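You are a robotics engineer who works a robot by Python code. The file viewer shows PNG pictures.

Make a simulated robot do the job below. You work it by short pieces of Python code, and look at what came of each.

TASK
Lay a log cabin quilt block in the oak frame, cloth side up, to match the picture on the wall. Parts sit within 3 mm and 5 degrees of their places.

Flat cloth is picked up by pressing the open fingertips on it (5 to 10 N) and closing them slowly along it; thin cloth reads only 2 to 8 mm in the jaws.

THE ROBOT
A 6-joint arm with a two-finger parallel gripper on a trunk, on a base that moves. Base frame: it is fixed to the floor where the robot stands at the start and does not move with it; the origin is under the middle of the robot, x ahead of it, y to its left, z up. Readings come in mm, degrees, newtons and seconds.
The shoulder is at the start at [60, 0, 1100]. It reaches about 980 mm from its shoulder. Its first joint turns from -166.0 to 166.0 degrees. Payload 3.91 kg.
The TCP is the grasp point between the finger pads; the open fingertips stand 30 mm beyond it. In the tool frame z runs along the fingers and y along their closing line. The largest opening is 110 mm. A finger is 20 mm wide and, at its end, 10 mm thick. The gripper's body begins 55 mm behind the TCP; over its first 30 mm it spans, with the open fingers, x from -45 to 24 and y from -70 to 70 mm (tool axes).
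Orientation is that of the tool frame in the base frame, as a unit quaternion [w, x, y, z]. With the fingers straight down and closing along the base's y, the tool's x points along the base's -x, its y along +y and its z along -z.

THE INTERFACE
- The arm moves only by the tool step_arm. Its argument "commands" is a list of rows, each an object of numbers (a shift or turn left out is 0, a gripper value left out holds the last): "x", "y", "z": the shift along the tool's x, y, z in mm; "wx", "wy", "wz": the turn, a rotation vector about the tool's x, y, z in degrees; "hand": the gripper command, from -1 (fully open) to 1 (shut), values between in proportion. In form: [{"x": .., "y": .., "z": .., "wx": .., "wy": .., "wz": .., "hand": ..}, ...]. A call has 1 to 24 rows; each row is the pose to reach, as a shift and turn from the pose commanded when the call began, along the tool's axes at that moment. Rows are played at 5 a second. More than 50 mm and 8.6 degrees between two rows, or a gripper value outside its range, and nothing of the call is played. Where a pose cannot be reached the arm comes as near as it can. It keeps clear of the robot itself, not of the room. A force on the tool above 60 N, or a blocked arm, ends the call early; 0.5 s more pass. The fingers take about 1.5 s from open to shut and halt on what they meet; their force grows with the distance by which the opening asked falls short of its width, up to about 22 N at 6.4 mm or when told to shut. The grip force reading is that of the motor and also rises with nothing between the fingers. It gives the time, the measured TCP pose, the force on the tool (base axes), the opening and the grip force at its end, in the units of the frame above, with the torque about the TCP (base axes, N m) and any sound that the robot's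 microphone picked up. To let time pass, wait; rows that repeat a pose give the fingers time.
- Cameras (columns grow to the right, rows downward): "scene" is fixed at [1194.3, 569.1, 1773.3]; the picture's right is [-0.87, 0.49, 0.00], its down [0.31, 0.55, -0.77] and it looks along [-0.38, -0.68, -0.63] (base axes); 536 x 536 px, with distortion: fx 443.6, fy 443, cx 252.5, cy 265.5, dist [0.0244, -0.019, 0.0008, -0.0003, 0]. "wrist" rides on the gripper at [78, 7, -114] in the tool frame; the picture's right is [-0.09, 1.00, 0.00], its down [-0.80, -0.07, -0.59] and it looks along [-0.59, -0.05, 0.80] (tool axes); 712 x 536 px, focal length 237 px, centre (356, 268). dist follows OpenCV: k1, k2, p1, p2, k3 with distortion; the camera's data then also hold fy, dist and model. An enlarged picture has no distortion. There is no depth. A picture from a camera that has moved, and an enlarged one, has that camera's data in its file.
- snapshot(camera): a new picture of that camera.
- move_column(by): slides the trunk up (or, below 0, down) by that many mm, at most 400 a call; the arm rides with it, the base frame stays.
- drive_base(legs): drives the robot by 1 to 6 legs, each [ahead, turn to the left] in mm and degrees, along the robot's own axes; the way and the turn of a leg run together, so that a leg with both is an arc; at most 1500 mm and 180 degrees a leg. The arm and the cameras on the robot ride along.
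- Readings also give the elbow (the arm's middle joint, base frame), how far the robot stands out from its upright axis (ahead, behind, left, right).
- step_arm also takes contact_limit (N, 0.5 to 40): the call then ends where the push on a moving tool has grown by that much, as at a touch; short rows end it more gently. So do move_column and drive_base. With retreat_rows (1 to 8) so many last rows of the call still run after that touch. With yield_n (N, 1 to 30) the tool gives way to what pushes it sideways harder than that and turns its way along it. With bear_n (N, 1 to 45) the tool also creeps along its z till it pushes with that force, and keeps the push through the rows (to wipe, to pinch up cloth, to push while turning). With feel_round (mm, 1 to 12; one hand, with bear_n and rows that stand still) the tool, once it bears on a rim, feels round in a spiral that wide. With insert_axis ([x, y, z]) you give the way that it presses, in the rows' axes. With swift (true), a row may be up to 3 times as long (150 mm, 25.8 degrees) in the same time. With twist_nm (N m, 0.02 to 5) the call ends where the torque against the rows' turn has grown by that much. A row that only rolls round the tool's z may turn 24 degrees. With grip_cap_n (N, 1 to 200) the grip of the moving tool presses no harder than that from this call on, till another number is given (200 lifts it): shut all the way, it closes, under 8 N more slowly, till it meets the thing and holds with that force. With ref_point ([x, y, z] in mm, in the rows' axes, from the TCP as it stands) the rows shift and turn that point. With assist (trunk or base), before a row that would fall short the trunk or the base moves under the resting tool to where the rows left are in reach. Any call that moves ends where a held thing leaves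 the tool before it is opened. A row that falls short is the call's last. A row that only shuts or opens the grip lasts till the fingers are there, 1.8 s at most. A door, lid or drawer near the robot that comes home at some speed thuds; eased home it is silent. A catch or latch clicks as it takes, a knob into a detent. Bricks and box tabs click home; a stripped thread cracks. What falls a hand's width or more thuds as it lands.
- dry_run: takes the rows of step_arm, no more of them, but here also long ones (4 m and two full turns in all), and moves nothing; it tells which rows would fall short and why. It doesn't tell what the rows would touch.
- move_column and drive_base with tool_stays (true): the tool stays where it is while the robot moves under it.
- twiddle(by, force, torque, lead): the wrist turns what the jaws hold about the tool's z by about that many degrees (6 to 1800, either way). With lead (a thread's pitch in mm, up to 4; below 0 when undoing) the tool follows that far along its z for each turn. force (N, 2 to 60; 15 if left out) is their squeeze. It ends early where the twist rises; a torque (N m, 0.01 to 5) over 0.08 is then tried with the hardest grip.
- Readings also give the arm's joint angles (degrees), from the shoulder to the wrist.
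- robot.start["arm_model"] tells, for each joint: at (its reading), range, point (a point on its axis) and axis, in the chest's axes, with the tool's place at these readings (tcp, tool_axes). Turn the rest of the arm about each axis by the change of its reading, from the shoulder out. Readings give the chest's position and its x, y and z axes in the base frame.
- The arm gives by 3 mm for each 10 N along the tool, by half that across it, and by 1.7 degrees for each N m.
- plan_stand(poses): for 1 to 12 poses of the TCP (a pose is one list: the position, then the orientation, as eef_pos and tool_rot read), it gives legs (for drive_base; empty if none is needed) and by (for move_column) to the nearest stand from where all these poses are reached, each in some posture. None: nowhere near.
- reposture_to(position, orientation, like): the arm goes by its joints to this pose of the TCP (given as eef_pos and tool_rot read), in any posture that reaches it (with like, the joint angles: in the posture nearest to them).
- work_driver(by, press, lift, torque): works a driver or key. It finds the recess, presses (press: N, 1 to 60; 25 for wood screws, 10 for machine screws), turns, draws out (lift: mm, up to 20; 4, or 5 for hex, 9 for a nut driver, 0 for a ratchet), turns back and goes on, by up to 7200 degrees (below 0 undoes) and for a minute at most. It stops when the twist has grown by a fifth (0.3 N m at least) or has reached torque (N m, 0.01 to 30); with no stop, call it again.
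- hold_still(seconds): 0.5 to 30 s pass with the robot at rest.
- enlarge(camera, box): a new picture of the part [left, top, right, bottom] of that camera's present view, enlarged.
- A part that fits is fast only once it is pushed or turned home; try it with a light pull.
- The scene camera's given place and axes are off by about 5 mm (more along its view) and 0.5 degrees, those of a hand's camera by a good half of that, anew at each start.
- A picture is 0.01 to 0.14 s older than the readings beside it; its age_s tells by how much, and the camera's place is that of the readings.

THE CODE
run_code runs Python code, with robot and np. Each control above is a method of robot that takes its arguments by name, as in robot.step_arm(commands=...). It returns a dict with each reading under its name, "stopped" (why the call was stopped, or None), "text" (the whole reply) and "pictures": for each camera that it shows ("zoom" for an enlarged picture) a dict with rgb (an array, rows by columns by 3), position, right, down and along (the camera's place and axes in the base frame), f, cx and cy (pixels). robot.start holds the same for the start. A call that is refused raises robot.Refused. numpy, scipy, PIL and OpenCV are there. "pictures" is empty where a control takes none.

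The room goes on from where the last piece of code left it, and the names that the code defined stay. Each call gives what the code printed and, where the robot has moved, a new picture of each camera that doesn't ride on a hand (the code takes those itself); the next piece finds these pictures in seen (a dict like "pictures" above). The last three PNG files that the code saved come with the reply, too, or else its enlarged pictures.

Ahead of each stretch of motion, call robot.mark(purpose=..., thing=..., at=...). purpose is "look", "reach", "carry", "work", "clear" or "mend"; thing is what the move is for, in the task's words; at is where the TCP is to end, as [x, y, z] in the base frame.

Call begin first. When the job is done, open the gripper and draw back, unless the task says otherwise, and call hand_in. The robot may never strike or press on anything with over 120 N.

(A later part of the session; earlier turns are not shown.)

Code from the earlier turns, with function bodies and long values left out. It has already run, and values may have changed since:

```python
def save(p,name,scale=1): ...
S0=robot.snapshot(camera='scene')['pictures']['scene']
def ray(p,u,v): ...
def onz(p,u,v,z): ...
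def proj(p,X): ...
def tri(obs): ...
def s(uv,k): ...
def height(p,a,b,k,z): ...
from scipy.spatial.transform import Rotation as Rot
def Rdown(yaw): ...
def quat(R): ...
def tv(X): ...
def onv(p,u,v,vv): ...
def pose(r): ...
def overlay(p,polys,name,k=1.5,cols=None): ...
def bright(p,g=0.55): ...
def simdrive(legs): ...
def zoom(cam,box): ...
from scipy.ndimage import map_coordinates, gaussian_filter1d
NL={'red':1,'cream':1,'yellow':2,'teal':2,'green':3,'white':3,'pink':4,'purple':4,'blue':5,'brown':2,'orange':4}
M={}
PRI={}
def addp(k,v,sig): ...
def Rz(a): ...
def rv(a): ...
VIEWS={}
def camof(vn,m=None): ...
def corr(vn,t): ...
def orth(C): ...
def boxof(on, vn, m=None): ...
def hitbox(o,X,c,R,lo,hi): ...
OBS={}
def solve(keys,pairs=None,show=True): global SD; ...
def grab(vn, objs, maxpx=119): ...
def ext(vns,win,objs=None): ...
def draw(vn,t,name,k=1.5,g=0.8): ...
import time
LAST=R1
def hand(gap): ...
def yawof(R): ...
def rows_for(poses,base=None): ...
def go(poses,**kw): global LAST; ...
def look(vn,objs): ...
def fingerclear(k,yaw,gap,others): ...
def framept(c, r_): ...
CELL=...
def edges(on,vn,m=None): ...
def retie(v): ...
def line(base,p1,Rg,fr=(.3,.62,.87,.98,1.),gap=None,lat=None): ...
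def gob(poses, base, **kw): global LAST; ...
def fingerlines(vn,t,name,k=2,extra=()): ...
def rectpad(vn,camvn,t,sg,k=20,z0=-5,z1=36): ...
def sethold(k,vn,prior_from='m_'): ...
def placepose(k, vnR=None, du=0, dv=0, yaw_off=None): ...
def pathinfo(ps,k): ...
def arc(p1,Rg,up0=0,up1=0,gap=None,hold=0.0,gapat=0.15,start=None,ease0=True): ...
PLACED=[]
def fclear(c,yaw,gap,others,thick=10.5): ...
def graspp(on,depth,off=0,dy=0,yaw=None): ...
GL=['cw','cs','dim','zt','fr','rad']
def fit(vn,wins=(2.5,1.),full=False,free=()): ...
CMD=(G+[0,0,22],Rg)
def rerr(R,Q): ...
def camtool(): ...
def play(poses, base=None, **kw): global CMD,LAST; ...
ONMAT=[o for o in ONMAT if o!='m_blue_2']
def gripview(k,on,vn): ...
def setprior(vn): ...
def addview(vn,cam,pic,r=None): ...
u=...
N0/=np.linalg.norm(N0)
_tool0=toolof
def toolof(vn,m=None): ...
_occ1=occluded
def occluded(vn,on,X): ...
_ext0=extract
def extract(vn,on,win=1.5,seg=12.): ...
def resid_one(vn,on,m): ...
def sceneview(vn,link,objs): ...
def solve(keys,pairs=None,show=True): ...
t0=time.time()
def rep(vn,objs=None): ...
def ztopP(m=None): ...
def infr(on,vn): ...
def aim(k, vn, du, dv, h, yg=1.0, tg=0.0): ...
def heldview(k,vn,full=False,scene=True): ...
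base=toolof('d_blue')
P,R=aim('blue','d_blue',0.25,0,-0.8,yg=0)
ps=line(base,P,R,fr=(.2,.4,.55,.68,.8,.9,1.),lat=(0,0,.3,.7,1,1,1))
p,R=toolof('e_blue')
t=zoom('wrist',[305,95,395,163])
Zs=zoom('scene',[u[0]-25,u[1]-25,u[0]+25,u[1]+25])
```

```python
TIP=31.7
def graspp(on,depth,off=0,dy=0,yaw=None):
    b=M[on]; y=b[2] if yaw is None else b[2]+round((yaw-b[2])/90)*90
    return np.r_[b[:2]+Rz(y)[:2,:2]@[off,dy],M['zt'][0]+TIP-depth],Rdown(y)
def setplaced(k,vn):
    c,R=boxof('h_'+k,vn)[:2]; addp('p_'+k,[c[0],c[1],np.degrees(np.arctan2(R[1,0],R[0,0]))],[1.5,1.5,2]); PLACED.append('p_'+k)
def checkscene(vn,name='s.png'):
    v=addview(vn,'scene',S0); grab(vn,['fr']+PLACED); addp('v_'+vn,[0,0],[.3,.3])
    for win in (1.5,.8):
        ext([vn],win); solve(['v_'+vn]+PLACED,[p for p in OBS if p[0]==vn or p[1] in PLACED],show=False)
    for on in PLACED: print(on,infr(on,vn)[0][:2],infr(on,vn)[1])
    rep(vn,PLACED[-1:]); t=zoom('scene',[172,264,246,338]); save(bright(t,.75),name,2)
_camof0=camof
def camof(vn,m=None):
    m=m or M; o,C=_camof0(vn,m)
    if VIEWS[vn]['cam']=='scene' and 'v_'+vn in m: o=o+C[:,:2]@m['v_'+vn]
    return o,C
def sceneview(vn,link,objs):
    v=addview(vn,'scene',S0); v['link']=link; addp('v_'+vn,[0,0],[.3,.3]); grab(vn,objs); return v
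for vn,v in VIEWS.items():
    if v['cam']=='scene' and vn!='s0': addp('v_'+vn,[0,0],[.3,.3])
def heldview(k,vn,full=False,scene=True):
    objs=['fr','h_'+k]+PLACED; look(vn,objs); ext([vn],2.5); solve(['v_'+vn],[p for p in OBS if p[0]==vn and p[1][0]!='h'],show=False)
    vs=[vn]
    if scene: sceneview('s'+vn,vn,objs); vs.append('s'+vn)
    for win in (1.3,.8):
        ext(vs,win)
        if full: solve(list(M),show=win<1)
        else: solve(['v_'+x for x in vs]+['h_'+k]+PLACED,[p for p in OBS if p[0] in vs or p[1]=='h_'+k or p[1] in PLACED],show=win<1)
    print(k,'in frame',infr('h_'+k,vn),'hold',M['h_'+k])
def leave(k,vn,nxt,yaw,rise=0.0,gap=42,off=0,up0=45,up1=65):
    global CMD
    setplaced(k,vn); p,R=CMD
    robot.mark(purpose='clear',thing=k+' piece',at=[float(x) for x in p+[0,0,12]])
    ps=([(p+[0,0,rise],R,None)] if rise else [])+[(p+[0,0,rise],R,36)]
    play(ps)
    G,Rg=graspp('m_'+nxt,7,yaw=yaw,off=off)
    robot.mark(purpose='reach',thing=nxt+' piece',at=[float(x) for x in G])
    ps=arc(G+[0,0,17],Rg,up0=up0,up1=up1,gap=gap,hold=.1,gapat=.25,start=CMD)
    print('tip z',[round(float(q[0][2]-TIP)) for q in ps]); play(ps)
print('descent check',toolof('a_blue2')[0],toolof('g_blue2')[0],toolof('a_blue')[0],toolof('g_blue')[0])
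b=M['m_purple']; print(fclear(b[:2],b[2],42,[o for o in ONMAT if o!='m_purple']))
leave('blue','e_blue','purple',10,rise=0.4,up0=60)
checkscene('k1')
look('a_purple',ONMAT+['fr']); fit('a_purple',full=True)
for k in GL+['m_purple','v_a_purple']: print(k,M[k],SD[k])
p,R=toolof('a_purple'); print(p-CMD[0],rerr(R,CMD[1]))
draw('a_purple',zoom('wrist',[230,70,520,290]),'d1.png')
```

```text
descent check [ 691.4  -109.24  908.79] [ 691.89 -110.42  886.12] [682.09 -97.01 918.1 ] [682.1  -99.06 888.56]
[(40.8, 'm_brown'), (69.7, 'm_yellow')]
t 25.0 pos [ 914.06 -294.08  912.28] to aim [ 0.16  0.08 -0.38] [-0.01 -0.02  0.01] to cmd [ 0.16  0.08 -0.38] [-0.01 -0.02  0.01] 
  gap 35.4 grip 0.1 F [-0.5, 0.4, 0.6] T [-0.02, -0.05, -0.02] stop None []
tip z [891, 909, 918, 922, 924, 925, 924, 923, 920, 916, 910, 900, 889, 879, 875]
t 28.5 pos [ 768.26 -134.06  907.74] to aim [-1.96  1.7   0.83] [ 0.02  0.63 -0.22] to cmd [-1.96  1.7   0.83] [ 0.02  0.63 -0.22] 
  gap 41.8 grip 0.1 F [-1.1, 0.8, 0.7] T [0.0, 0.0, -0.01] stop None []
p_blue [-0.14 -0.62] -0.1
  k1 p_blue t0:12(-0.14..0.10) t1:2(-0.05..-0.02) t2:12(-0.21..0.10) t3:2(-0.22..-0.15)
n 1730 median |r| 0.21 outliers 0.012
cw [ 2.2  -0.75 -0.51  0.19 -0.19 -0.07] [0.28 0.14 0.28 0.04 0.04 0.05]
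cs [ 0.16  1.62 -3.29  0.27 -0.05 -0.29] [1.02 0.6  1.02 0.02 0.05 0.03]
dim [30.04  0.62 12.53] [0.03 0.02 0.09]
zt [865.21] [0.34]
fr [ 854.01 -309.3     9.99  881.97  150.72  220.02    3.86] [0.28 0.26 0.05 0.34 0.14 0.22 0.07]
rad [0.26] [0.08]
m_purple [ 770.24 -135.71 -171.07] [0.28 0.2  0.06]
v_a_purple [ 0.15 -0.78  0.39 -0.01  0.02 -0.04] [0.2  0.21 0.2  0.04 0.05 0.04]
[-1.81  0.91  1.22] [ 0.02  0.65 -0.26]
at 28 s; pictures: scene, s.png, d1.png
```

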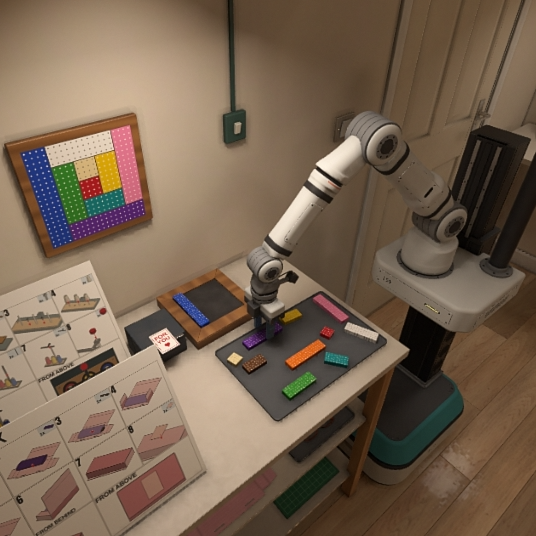

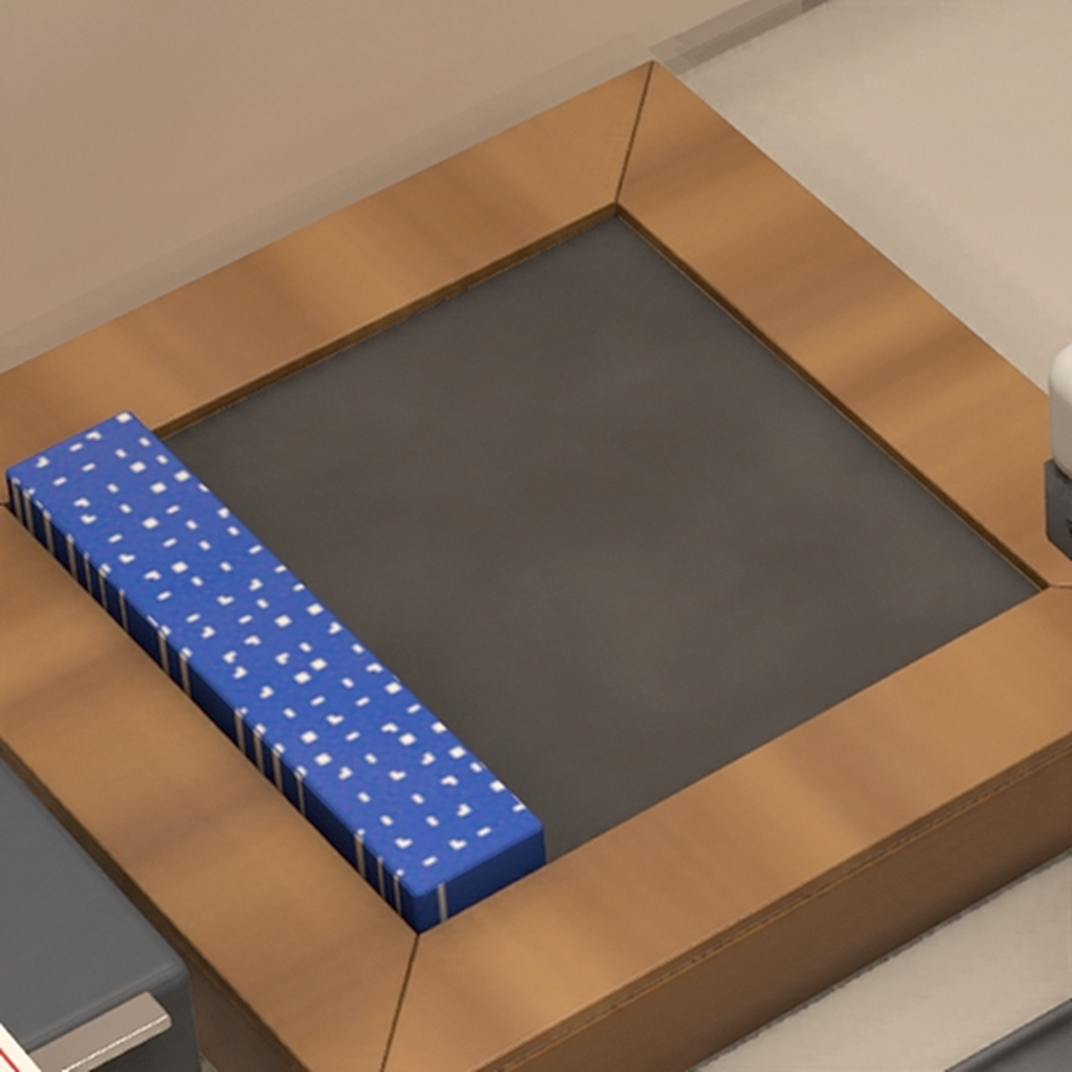

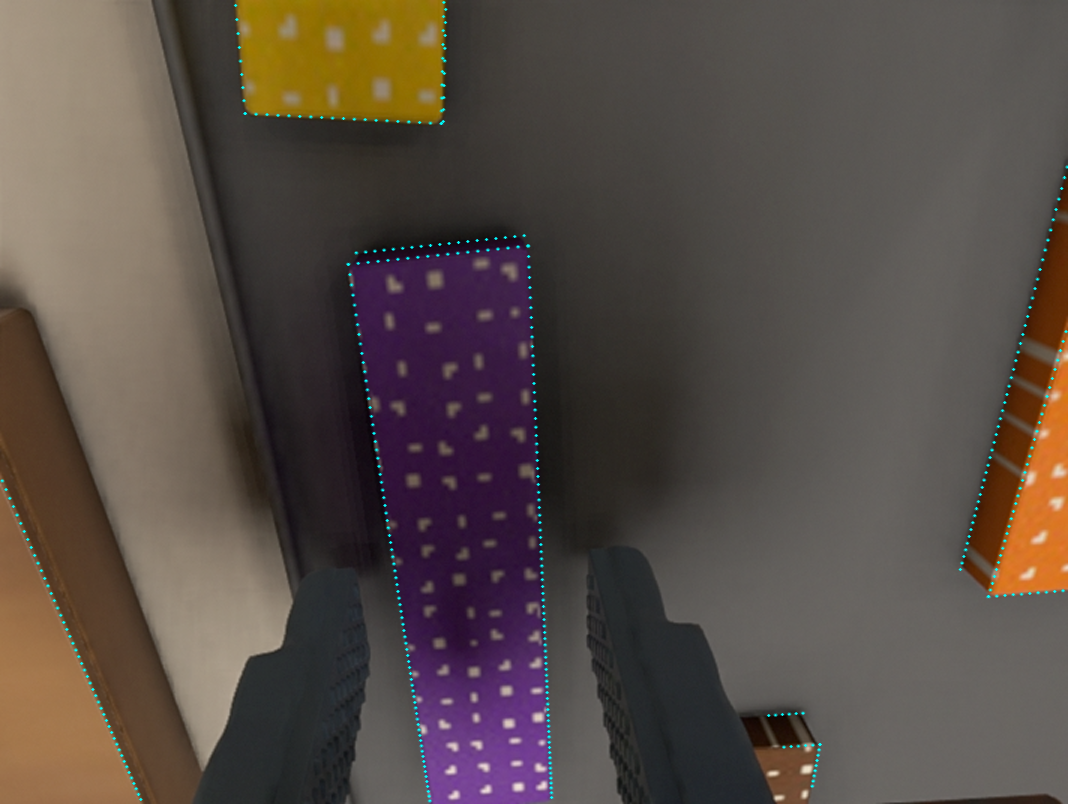

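```python
def arc(p1,Rg,up0=0,up1=0,gap=None,hold=0.0,gapat=0.15,start=None,e0=(.22,.55),vmax=46):
    p,R=start or pose(LAST); p1=np.array(p1,float); c=[p,p+[0,0,up0],p1+[0,0,up1],p1]
    w=Rot.from_matrix(R.T@Rg).as_rotvec(); t=np.linspace(0,1,1500)[:,None]
    B=(1-t)**3*c[0]+3*t*(1-t)**2*c[1]+3*t*t*(1-t)*c[2]+t**3*c[3]
    tt=np.clip((t[:,0]-hold)/(1-hold),0,1); a=tt*tt*(3-2*tt); B[:,:2]=p[:2]+a[:,None]*(p1-p)[:2]
    ds=np.maximum(np.linalg.norm(np.diff(B,axis=0),axis=1)/vmax,np.diff(a)*np.degrees(np.linalg.norm(w))/8.3); S=np.r_[0,np.cumsum(ds)]
    e0=list(e0); e1=[.6,.3,.1]; m=max(0,int(np.ceil(S[-1]-sum(e0)-sum(e1)))); st=np.cumsum(e0+[1.]*m+e1); out=[]
    for x in st/st[-1]:
        i=min(1499,int(np.searchsorted(S,S[-1]*x-1e-9)))
        out.append((B[i],R@Rot.from_rotvec(w*a[i]).as_matrix(),gap if t[i,0]>=gapat else None))
    return out
def pick(k,vn,depth,yaw,off=0):
    global ONMAT,CMD
    G,Rg=graspp('m_'+k,depth,off=off,yaw=yaw); base=toolof(vn)
    ps=line(base,G+[0,0,.25],Rg); ps.append((ps[-1][0],Rg,0)); play(ps,base)
    ONMAT=[o for o in ONMAT if o!='m_'+k]; g='g_'+k
    look(g,ONMAT+['fr']+PLACED); fit(g,(2.,1.)); p,R=toolof(g); c,Q,hl,hw,T=boxof('m_'+k,g); a=R.T@(c-p)
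    cands=[Q[:,0],-Q[:,0]]+([Q[:,1],-Q[:,1]] if NL[k]==1 else []); ax=max((R.T@c_ for c_ in cands),key=lambda x:x[0])
    addp('h_'+k,[a[0],0,a[2],0,-np.degrees(np.arcsin(ax[2]))],[.5,.2,.4,.3,.3]); print('held',M['h_'+k],'depth',round(TIP-a[2],1),'sd',SD['v_'+g][:3])
    CMD=(p,R)
def placepose(k,du=0,dv=0,yaw_off=0):
    h=M['h_'+k]; fa=M['fr'][2]; R=Rdown(fa+yaw_off)@(rv([0,h[4],0])@Rz(h[3])).T
    c=framept(*CELL[k])+Rz(fa)@[du,dv,0]; c[2]=ztopP(); return c-R@h[:3],R
def carry(k,yaw_off,h,du=0,dv=0,up0=95,up1=45,hold=.1):
    P,R=placepose(k,du,dv,yaw_off); robot.mark(purpose='carry',thing=k+' piece',at=[float(x) for x in P])
    ps=arc(P+[0,0,h],R,up0=up0,up1=up1,hold=hold,start=CMD,e0=(.07,.2,.4,.65),vmax=40); pathinfo(ps[1::2],k); return ps
pick('purple','a_purple',7.2,10)
ps=carry('purple',0,16,dv=-.5)
```

```text
t 30.0 pos [ 770.63 -134.63  890.79] to aim [0.39 1.07 0.83] [-0.09 -0.23  0.18] to cmd [-1.62  1.98  2.02] [-0.07  0.42 -0.08] 
  gap 29.0 grip 21.8 F [-0.3, -1.2, 1.1] T [0.03, -0.03, -0.02] stop None []
n 81 median |r| 0.43 outliers 0.062
held [-0.2   0.   24.99  0.    0.13] depth 6.7 sd [0.03 0.04 0.02]
[ 283. -276.  900.] 9 u 223.0 344.0 v -291.0 -260.0 bottom 863.0
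[ 285. -281.  938.] 9 u 225.0 346.0 v -297.0 -266.0 bottom 901.0
[ 304. -345.  964.] 10 u 244.0 364.0 v -360.0 -330.0 bottom 927.0
[ 320. -397.  945.] 10 u 260.0 380.0 v -412.0 -382.0 bottom 908.0
[ 321. -402.  932.] 10 u 262.0 382.0 v -417.0 -387.0 bottom 895.0
at 30 s; pictures: scene, 224_zoom.png, 225_zoom.png, 226_zoom.png
```

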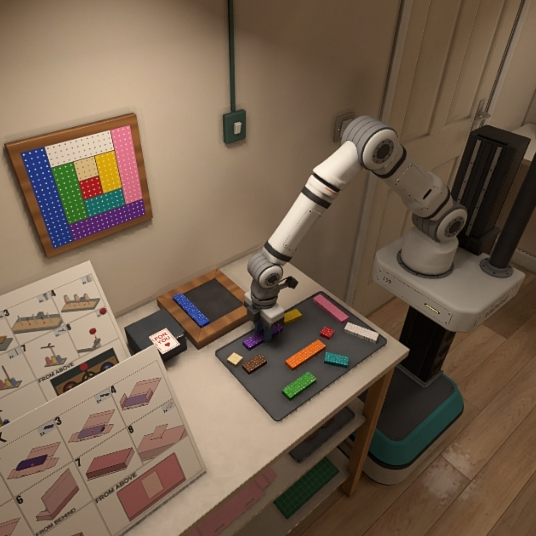

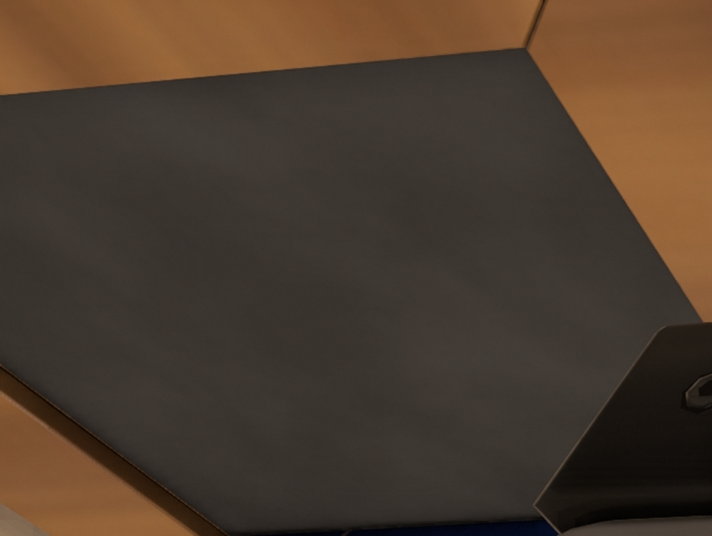

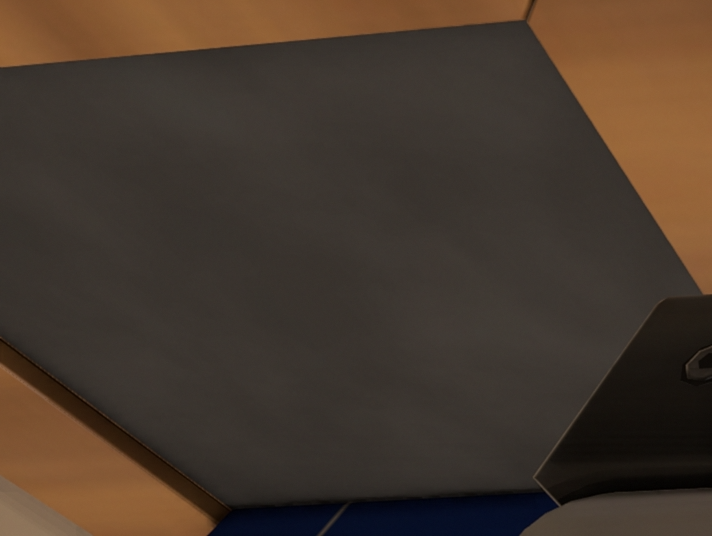

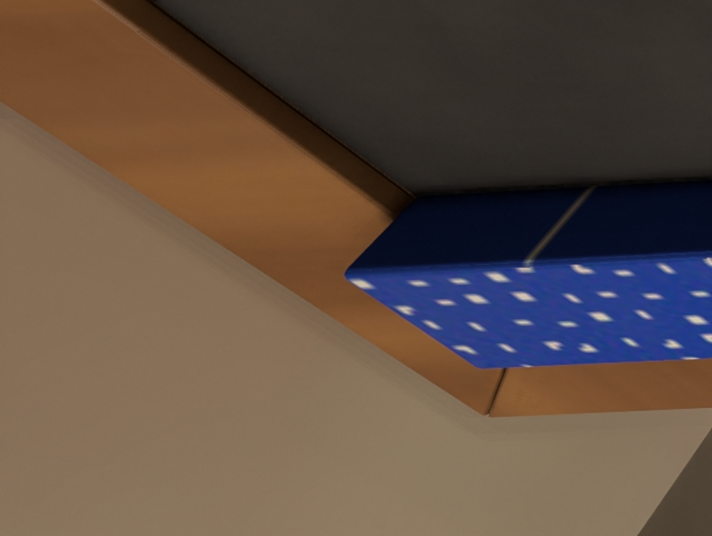

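```python
ps=carry('purple',0,15.5,dv=-.5,up0=85,up1=35); play(ps)
if LAST['finger_gap']>25:
    heldview('purple','c_purple',full=True); rep('c_purple'); rep('sc_purple')
    for k in GL: print(k,M[k])
    print(infr('p_blue','c_purple'))
    draw('c_purple',zoom('wrist',[200,90,480,300]),'d1.png',g=.7); draw('sc_purple',zoom('scene',[180,275,250,345]),'s.png',2,g=.7)
```

```text
[ 283. -276.  900.] 9 u 223.0 344.0 v -291.0 -260.0 bottom 863.0
[ 285. -283.  935.] 9 u 226.0 346.0 v -298.0 -267.0 bottom 898.0
[ 304. -344.  956.] 10 u 244.0 364.0 v -359.0 -329.0 bottom 919.0
[ 319. -396.  943.] 10 u 260.0 380.0 v -411.0 -380.0 bottom 906.0
[ 321. -402.  931.] 10 u 262.0 382.0 v -417.0 -387.0 bottom 894.0
t 32.5 pos [ 828.78 -252.69  931.08] to aim [ 0.11  0.66 -0.04] [ 0.   -0.02 -0.2 ] to cmd [ 0.11  0.66 -0.04] [ 0.   -0.02 -0.2 ] 
  gap 28.9 grip 22.0 F [0.6, -0.3, 0.3] T [-0.01, 0.0, 0.0] stop None []
n 1942 median |r| 0.21 outliers 0.013
purple in frame (array([-0.97, -1.91, 15.02]), -0.43, array([0.15, 0.2 ])) hold [ 0.18  0.   24.6   0.2   0.25]
  c_purple fr i1:12(-0.06..0.04) o2:5(0.02..0.03) f2:9(-0.02..0.06)
  c_purple h_purple t0:6(-0.06..0.00) t2:5(-0.05..0.03) b3:2(0.03..0.03)
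  c_purple p_blue b0:4(0.11..0.18)
  sc_purple fr i0:12(-0.05..0.07) i3:12(-0.13..0.04) o1:2(0.24..0.26) o2:10(0.02..0.06) f2:5(-0.13..-0.04)
  sc_purple h_purple t0:3(-0.05..0.01) t1:2(0.10..0.18) t2:5(-0.24..0.85) t3:1(-0.11..-0.11) b1:2(0.07..0.19) b2:6(-0.09..-0.04)
  sc_purple p_blue t0:12(-0.12..0.09) t1:2(0.06..0.06) t2:12(-0.18..0.11) t3:2(-0.41..-0.37)
cw [ 2.17 -0.74 -0.31  0.21 -0.18 -0.07]
cs [ 0.47  1.91 -3.13  0.28 -0.06 -0.3 ]
dim [30.03  0.6  12.57]
zt [865.14]
fr [ 854.04 -309.15   10.    881.96  150.73  219.96    3.87]
rad [0.29]
(array([-0.03, -0.48,  0.  ]), -0.08, array([0., 0.]))
at 33 s; pictures: scene, d1.png, s.png
```

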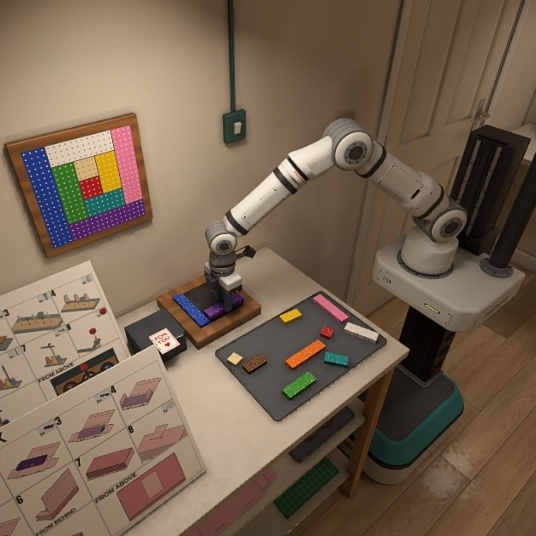

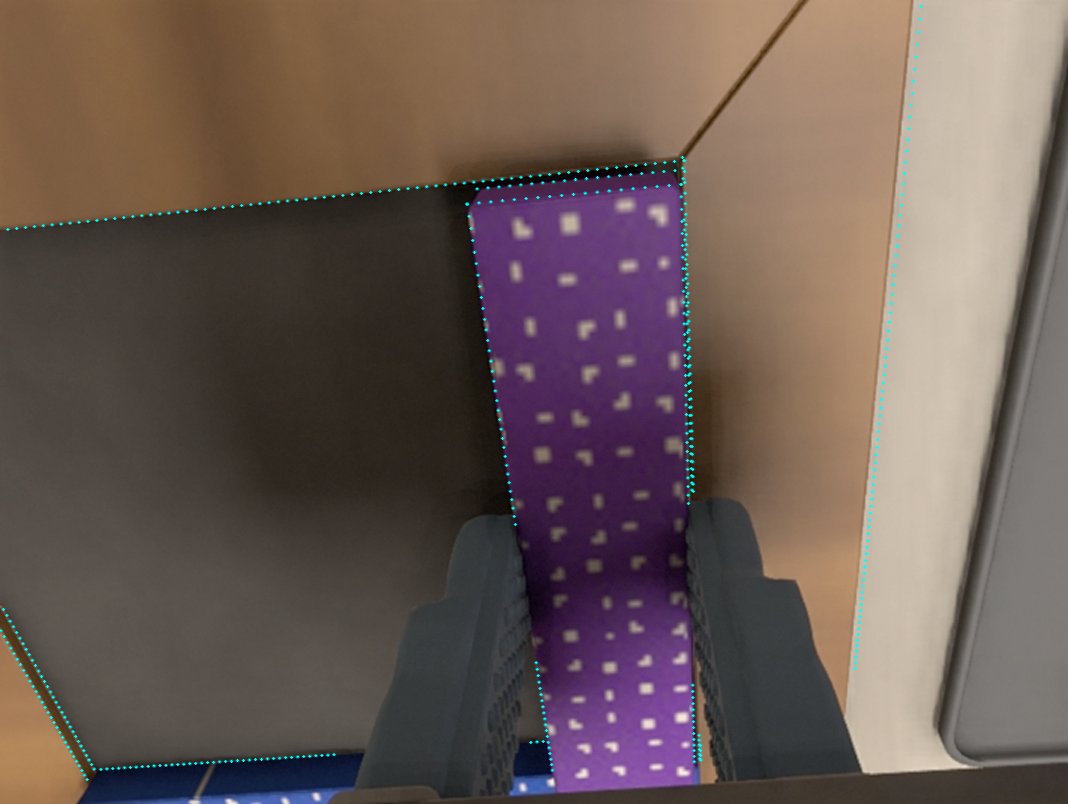

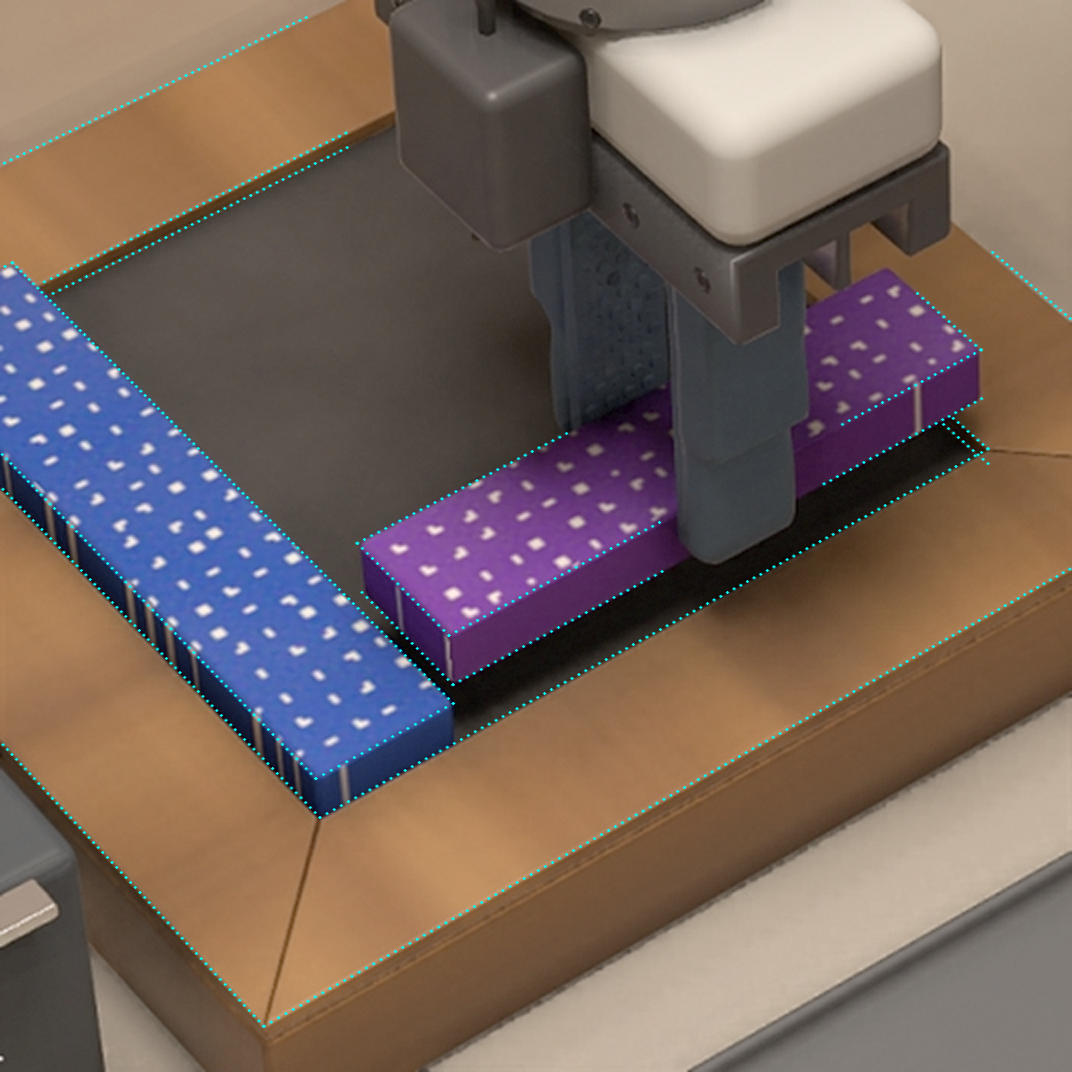

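```python
def step(k,vn,vn2,du,dv,h,yg=.7,fr=(.3,.65,.9,1.),lat=(.5,.9,1,1),**kw):
    global CMD
    base=toolof(vn); P,R=aim(k,vn,du,dv,h,yg=yg); play(line(base,P,R,fr=fr,lat=lat),base,**kw)
    heldview(k,vn2); CMD=toolof(vn2); return infr('h_'+k,vn2)
d,ya,tl=step('purple','c_purple','d_purple',-0.1,-0.2,5.8)
if abs(d[0])<.35 and d[1]+abs(ya)*1.05<.35:
    d,ya,tl=step('purple','d_purple','e_purple',0,0.25,-0.5,yg=0,fr=(.2,.4,.58,.74,.88,1.),lat=(0,0,.4,.8,1,1),contact_limit=3)
    vn='e_purple'
else: vn='d_purple'
draw(vn,zoom('wrist',[290,105,410,195]),'d1.png',g=.6); save(bright(zoom('scene',[190,285,250,345]),.7),'s.png',2)
```

```text
t 33.6 pos [ 828.09 -250.89  923.02] to aim [-0.82  1.85  1.97] [ 0.11 -0.04  0.14] to cmd [-1.12  0.58  1.11] [-0.09 -0.05 -0.07] 
  gap 28.9 grip 22.0 F [-0.9, 0.1, 0.1] T [0.01, -0.03, 0.0] stop None []
n 217 median |r| 0.29 outliers 0.005
purple in frame (array([0.52, 0.13, 5.98]), -0.03, array([0.26, 0.3 ])) hold [ 0.17 -0.   24.6   0.2   0.29]
at 34 s; pictures: scene, d1.png, s.png
```

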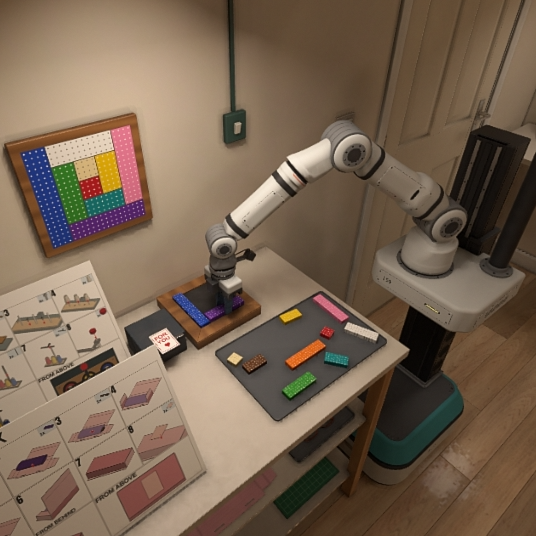

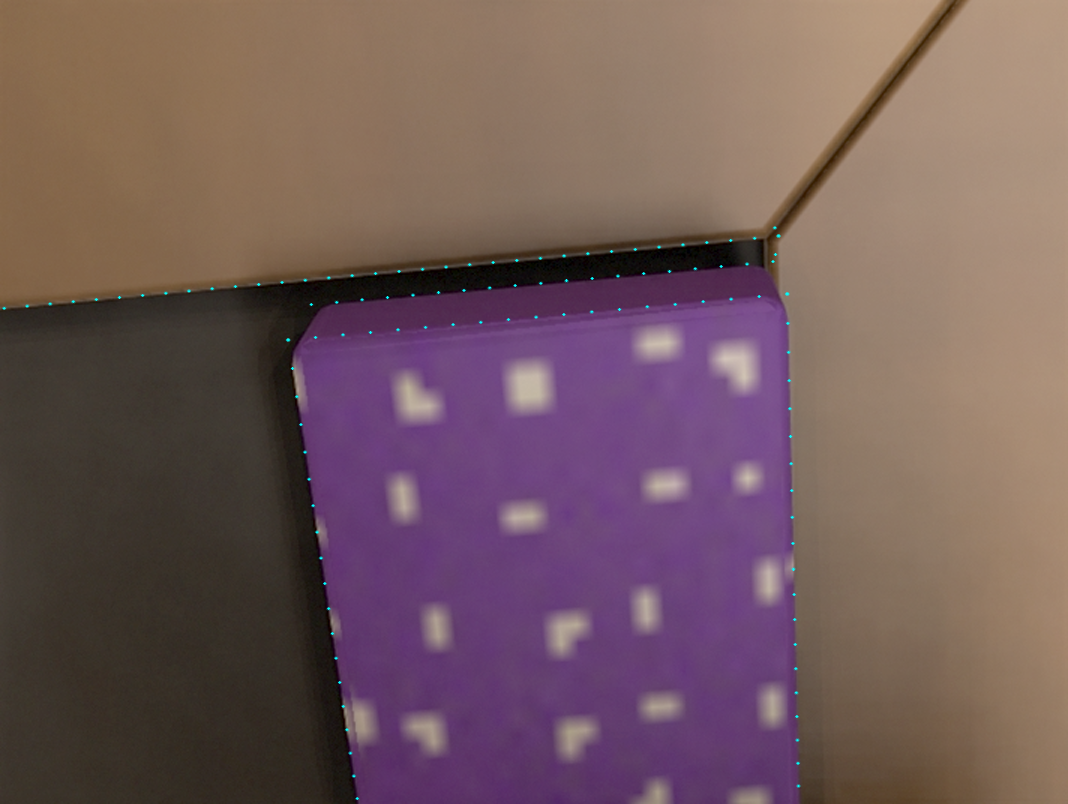

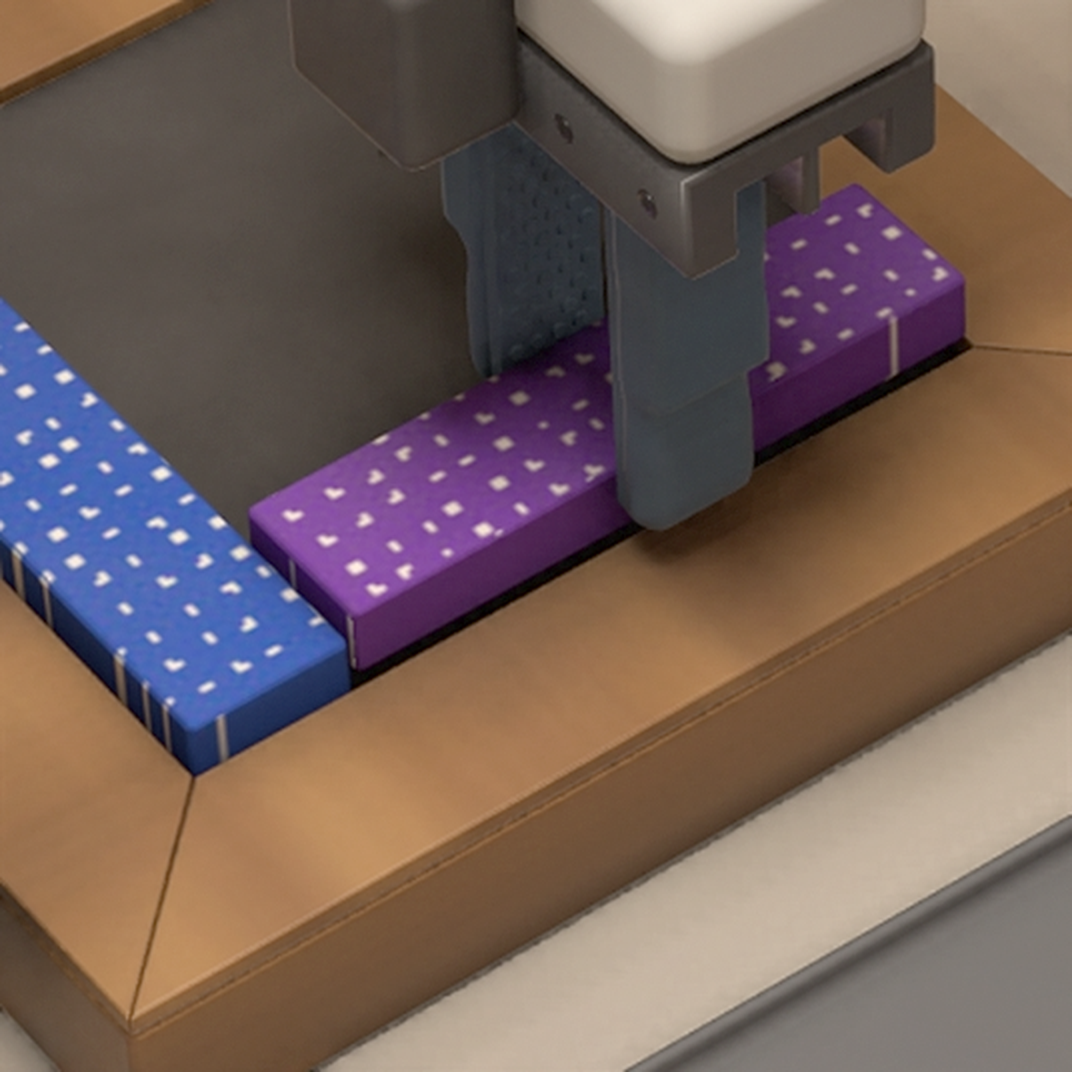

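```python
d,ya,tl=step('purple','d_purple','e_purple',0.3,0.3,-0.8,yg=0,fr=(.2,.4,.58,.74,.88,1.),lat=(0.2,0.4,.6,.8,1,1),contact_limit=3)
for on in PLACED: print(on,infr(on,'e_purple'))
draw('e_purple',zoom('wrist',[290,105,410,195]),'d1.png',g=.6); save(bright(zoom('scene',[190,285,250,345]),.7),'s.png',2)
```

```text
t 35.5 pos [ 830.58 -251.78  915.31] to aim [1.34 0.35 0.85] [ 0.24 -0.09 -0.05] to cmd [0. 0. 0.] [0. 0. 0.] 
  gap 28.9 grip 22.1 F [-0.1, -1.5, 1.3] T [0.03, -0.01, -0.02] stop stopped in row 6: the force on the tool changed by as much as was asked; the commanded pose now lies on the row's line, as far along as the tool got []
n 270 median |r| 0.3 outliers 0.004
purple in frame (array([0.92, 0.26, 0.34]), -0.03, array([0.24, 0.22])) hold [ 0.15 -0.   24.61  0.2   0.33]
p_blue (array([ 0.11, -0.49,  0.  ]), -0.04, array([0., 0.]))
at 36 s; pictures: scene, d1.png, s.png
```

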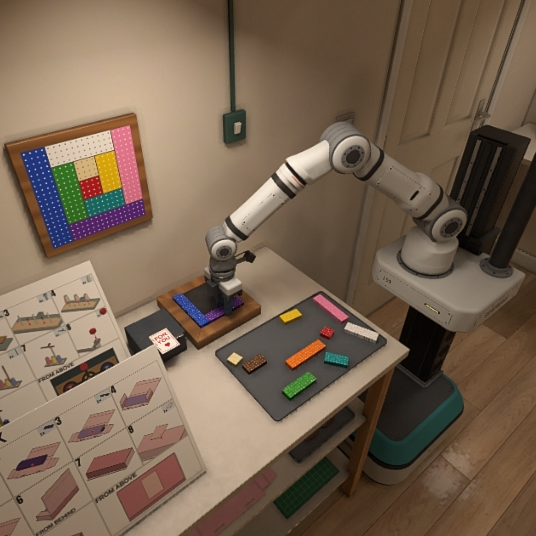

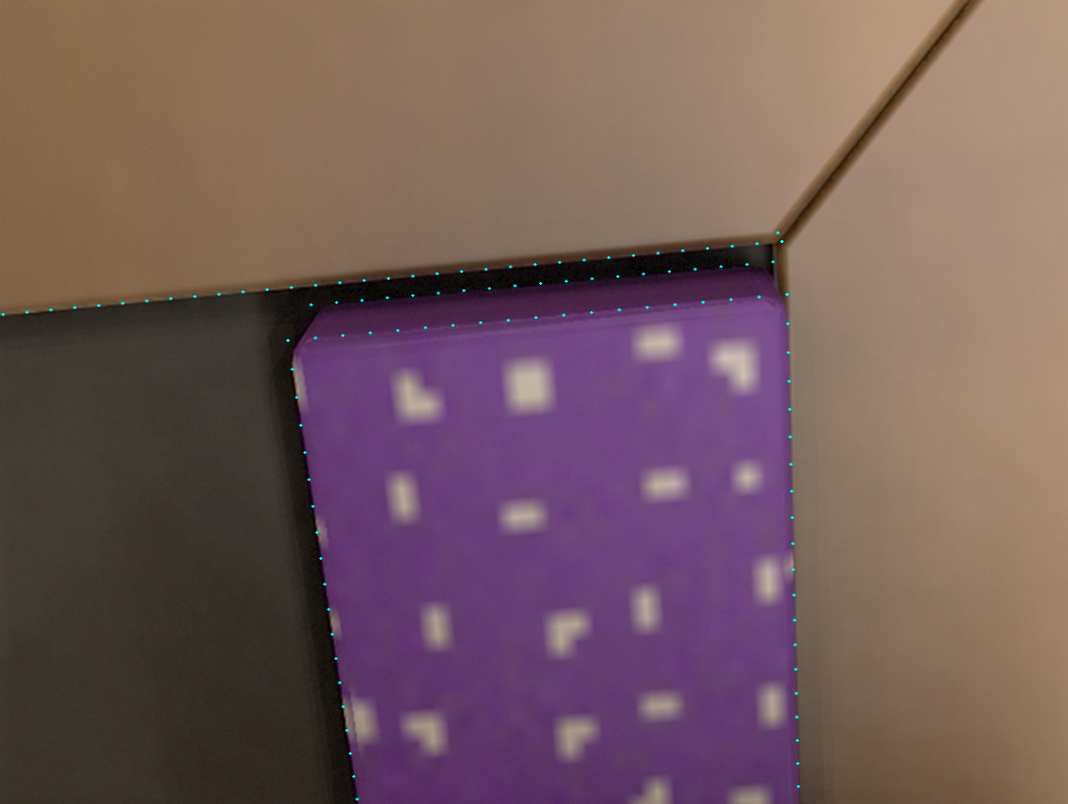

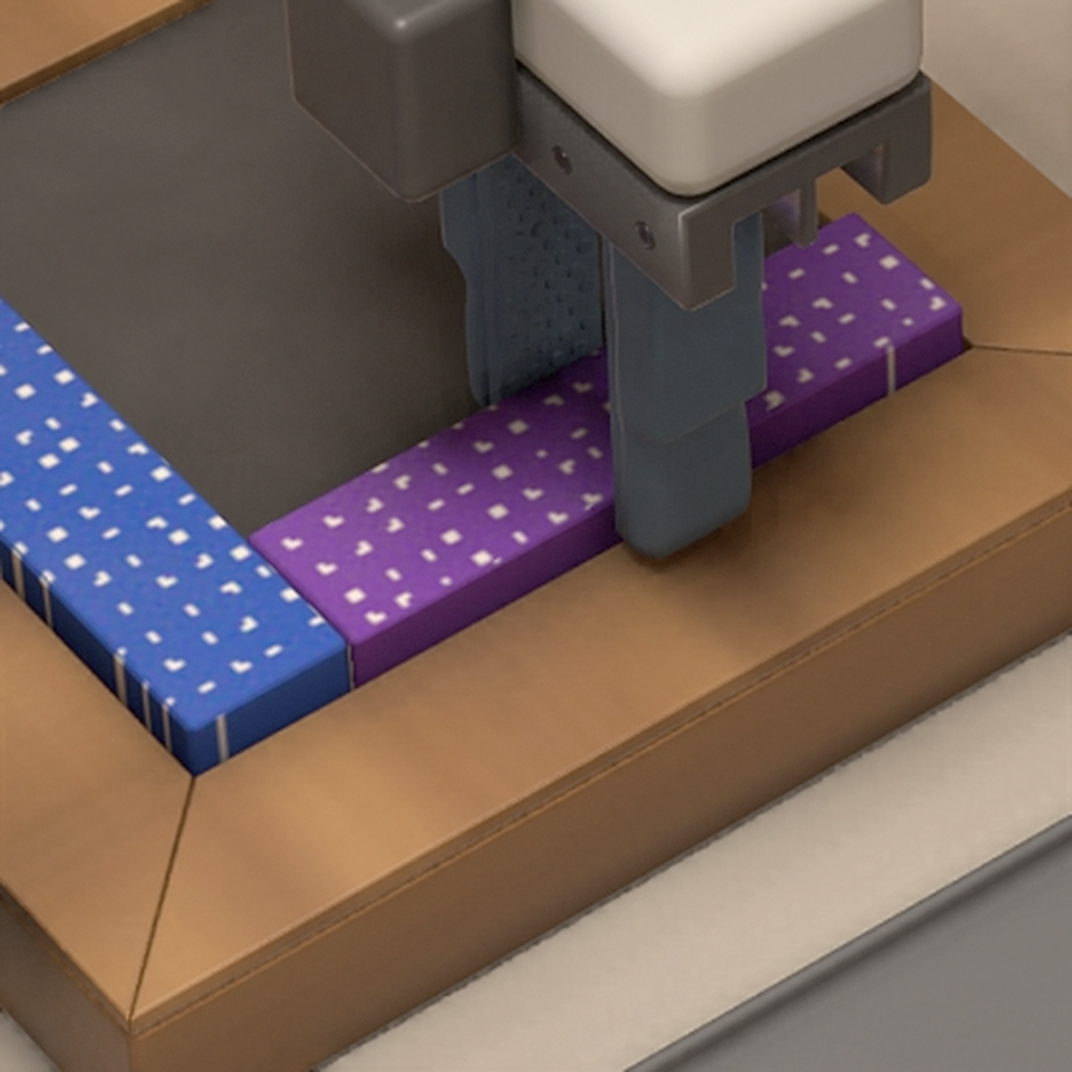

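```python
def refresh():
    for key in [p for p in OBS if p[1] in PLACED]: OBS.pop(key)
    for on in PLACED: PRI[on]=(M[on].copy(),np.array([.4,.4,.4]))
def approachview(k):
    vn='a_'+k; look(vn,ONMAT+['fr']); fit(vn,(3.,1.),free=['m_'+k]); p,R=toolof(vn)
    print(k,M['m_'+k],'tool-cmd',p-CMD[0],rerr(R,CMD[1])); rep(vn,['m_'+k]); draw(vn,zoom('wrist',[230,70,520,290]),'d1.png')
refresh(); leave('purple','e_purple','pink',-80,up0=60,up1=60)
checkscene('k2'); approachview('pink')
```

```text
t 36.4 pos [ 830.76 -251.78  914.99] to aim [ 0.94  0.33 -0.61] [ 0.15 -0.02 -0.05] to cmd [ 0.94  0.33 -0.61] [ 0.15 -0.02 -0.05] 
  gap 35.5 grip 0.1 F [0.0, -0.2, -0.1] T [0.0, 0.0, 0.01] stop None []
tip z [894, 911, 920, 923, 925, 925, 924, 922, 919, 915, 909, 899, 890, 880, 875]
t 39.7 pos [ 544.   -132.93  907.36] to aim [0.06 0.07 0.52] [ 0.03 -0.2   0.23] to cmd [0.06 0.07 0.52] [ 0.03 -0.2   0.23] 
  gap 41.6 grip 0.1 F [0.0, -0.1, -0.4] T [-0.01, -0.01, 0.02] stop None []
p_blue [ 0.24 -0.66] -0.05
p_purple [ 0.56 -0.03] 0.04
  k2 p_purple t0:10(-0.04..0.02) t1:2(-0.70..-0.42) t2:10(-0.22..0.61) t3:2(-0.07..-0.04)
n 161 median |r| 0.27 outliers 0.012
pink [ 543.93 -132.98   97.69] tool-cmd [-0.01  1.2   0.12] [ 0.08 -0.28  0.32]
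  a_pink m_pink t0:10(-0.09..0.09) t1:2(0.02..0.02) t2:10(-0.07..-0.00) b3:2(-0.02..-0.02)
at 40 s; pictures: scene, s.png, d1.png
```

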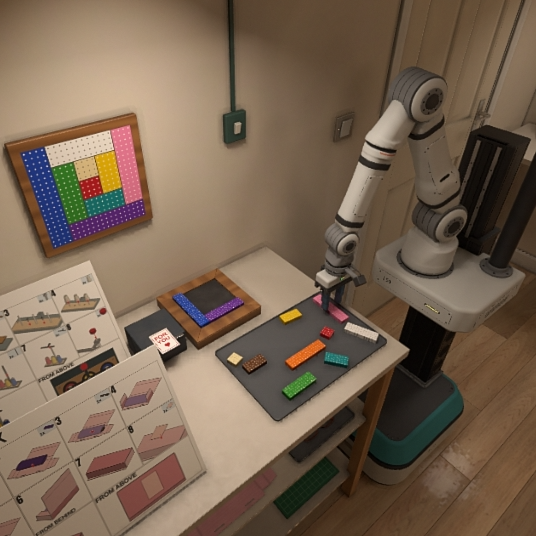

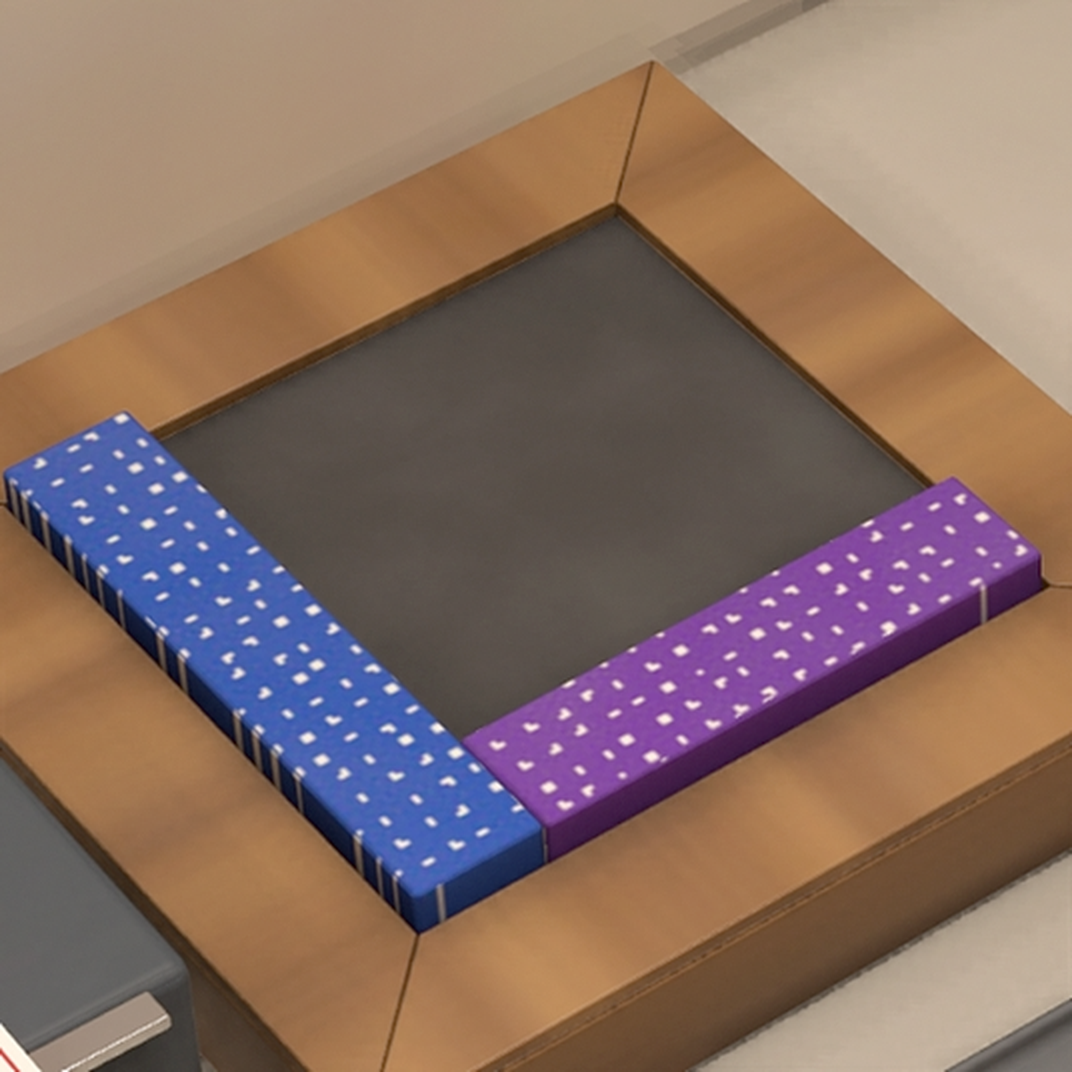

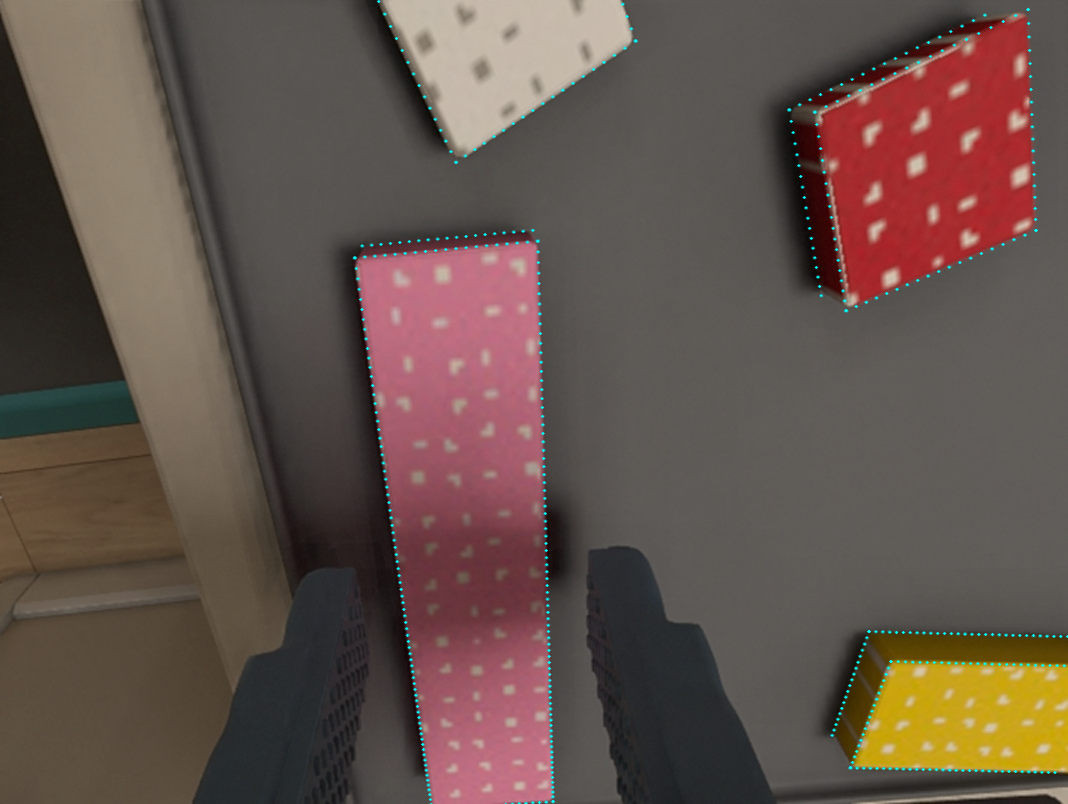

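```python
def overview(k,vn,box=[200,90,480,300]):
    rep(vn); rep('s'+vn,['h_'+k])
    print([(on,infr(on,vn)[0][:2].round(2).tolist(),infr(on,vn)[1]) for on in PLACED])
    draw(vn,zoom('wrist',box),'d1.png',g=.7); save(bright(zoom('scene',[172,264,246,338]),.7),'s.png',2)
pick('pink','a_pink',7.2,-80)
assert LAST['finger_gap']>25
refresh(); play(carry('pink',-90,15.5,du=.7,dv=-.3,up0=95,up1=50))
if LAST['finger_gap']>25: heldview('pink','c_pink',full=True); overview('pink','c_pink',[230,70,560,310])
```

```text
t 41.6 pos [ 544.73 -134.6   890.25] to aim [ 0.8  -1.61  0.36] [ 0.31  0.25 -0.2 ] to cmd [ 0.87 -0.39  0.48] [ 0.39 -0.03  0.11] 
  gap 28.5 grip 22.1 F [0.0, 0.3, -0.3] T [0.01, -0.02, -0.02] stop None []
n 40 median |r| 0.59 outliers 0.025
held [ 0.32  0.   25.42  0.   -0.36] depth 6.3 sd [0.06 0.06 0.16]
[  60. -236.  901.] -82 u 43.0 78.0 v -296.0 -175.0 bottom 863.0
[  67. -244.  936.] -82 u 50.0 85.0 v -304.0 -183.0 bottom 898.0
[ 113. -295.  960.] -82 u 97.0 130.0 v -354.0 -234.0 bottom 922.0
[ 162. -349.  966.] -81 u 146.0 178.0 v -408.0 -288.0 bottom 928.0
[ 211. -403.  964.] -81 u 195.0 226.0 v -463.0 -343.0 bottom 926.0
[ 259. -457.  952.] -80 u 244.0 274.0 v -516.0 -396.0 bottom 914.0
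[ 277. -477.  935.] -80 u 262.0 293.0 v -536.0 -416.0 bottom 897.0
t 45.1 pos [ 798.69 -334.91  932.33] to aim [0.31 0.08 0.76] [-0.16 -0.12 -0.29] to cmd [0.31 0.08 0.76] [-0.16 -0.12 -0.29] 
  gap 28.5 grip 22.1 F [0.0, 0.1, -0.2] T [0.03, 0.0, -0.03] stop None []
n 2440 median |r| 0.22 outliers 0.013
pink in frame (array([-0.06, -1.47, 16.83]), -0.39, array([0.1, 0.3])) hold [ 0.46 -0.06 24.88  0.08 -0.44]
  c_pink fr f2:3(0.01..0.04)
  c_pink h_pink t0:6(-0.08..0.02) t2:5(-0.10..-0.02) b3:2(0.00..0.01)
  c_pink p_blue t0:12(-0.24..-0.16) t1:2(-0.03..-0.01) t2:12(-0.04..-0.01) t3:2(-0.03..-0.03) b0:9(-0.02..0.02)
  c_pink p_purple t0:10(-0.03..0.03) t1:2(0.00..0.02) t2:10(-0.02..0.01) t3:2(0.01..0.05)
  sc_pink h_pink t0:3(-0.05..0.01) t2:3(0.06..0.20) t3:2(-0.16..-0.10) b2:4(-0.05..0.02) b3:2(-0.05..-0.04)
[('p_blue', [0.27, -0.45], -0.03), ('p_purple', [0.71, 0.04], -0.07)]
at 45 s; pictures: scene, d1.png, s.png
```

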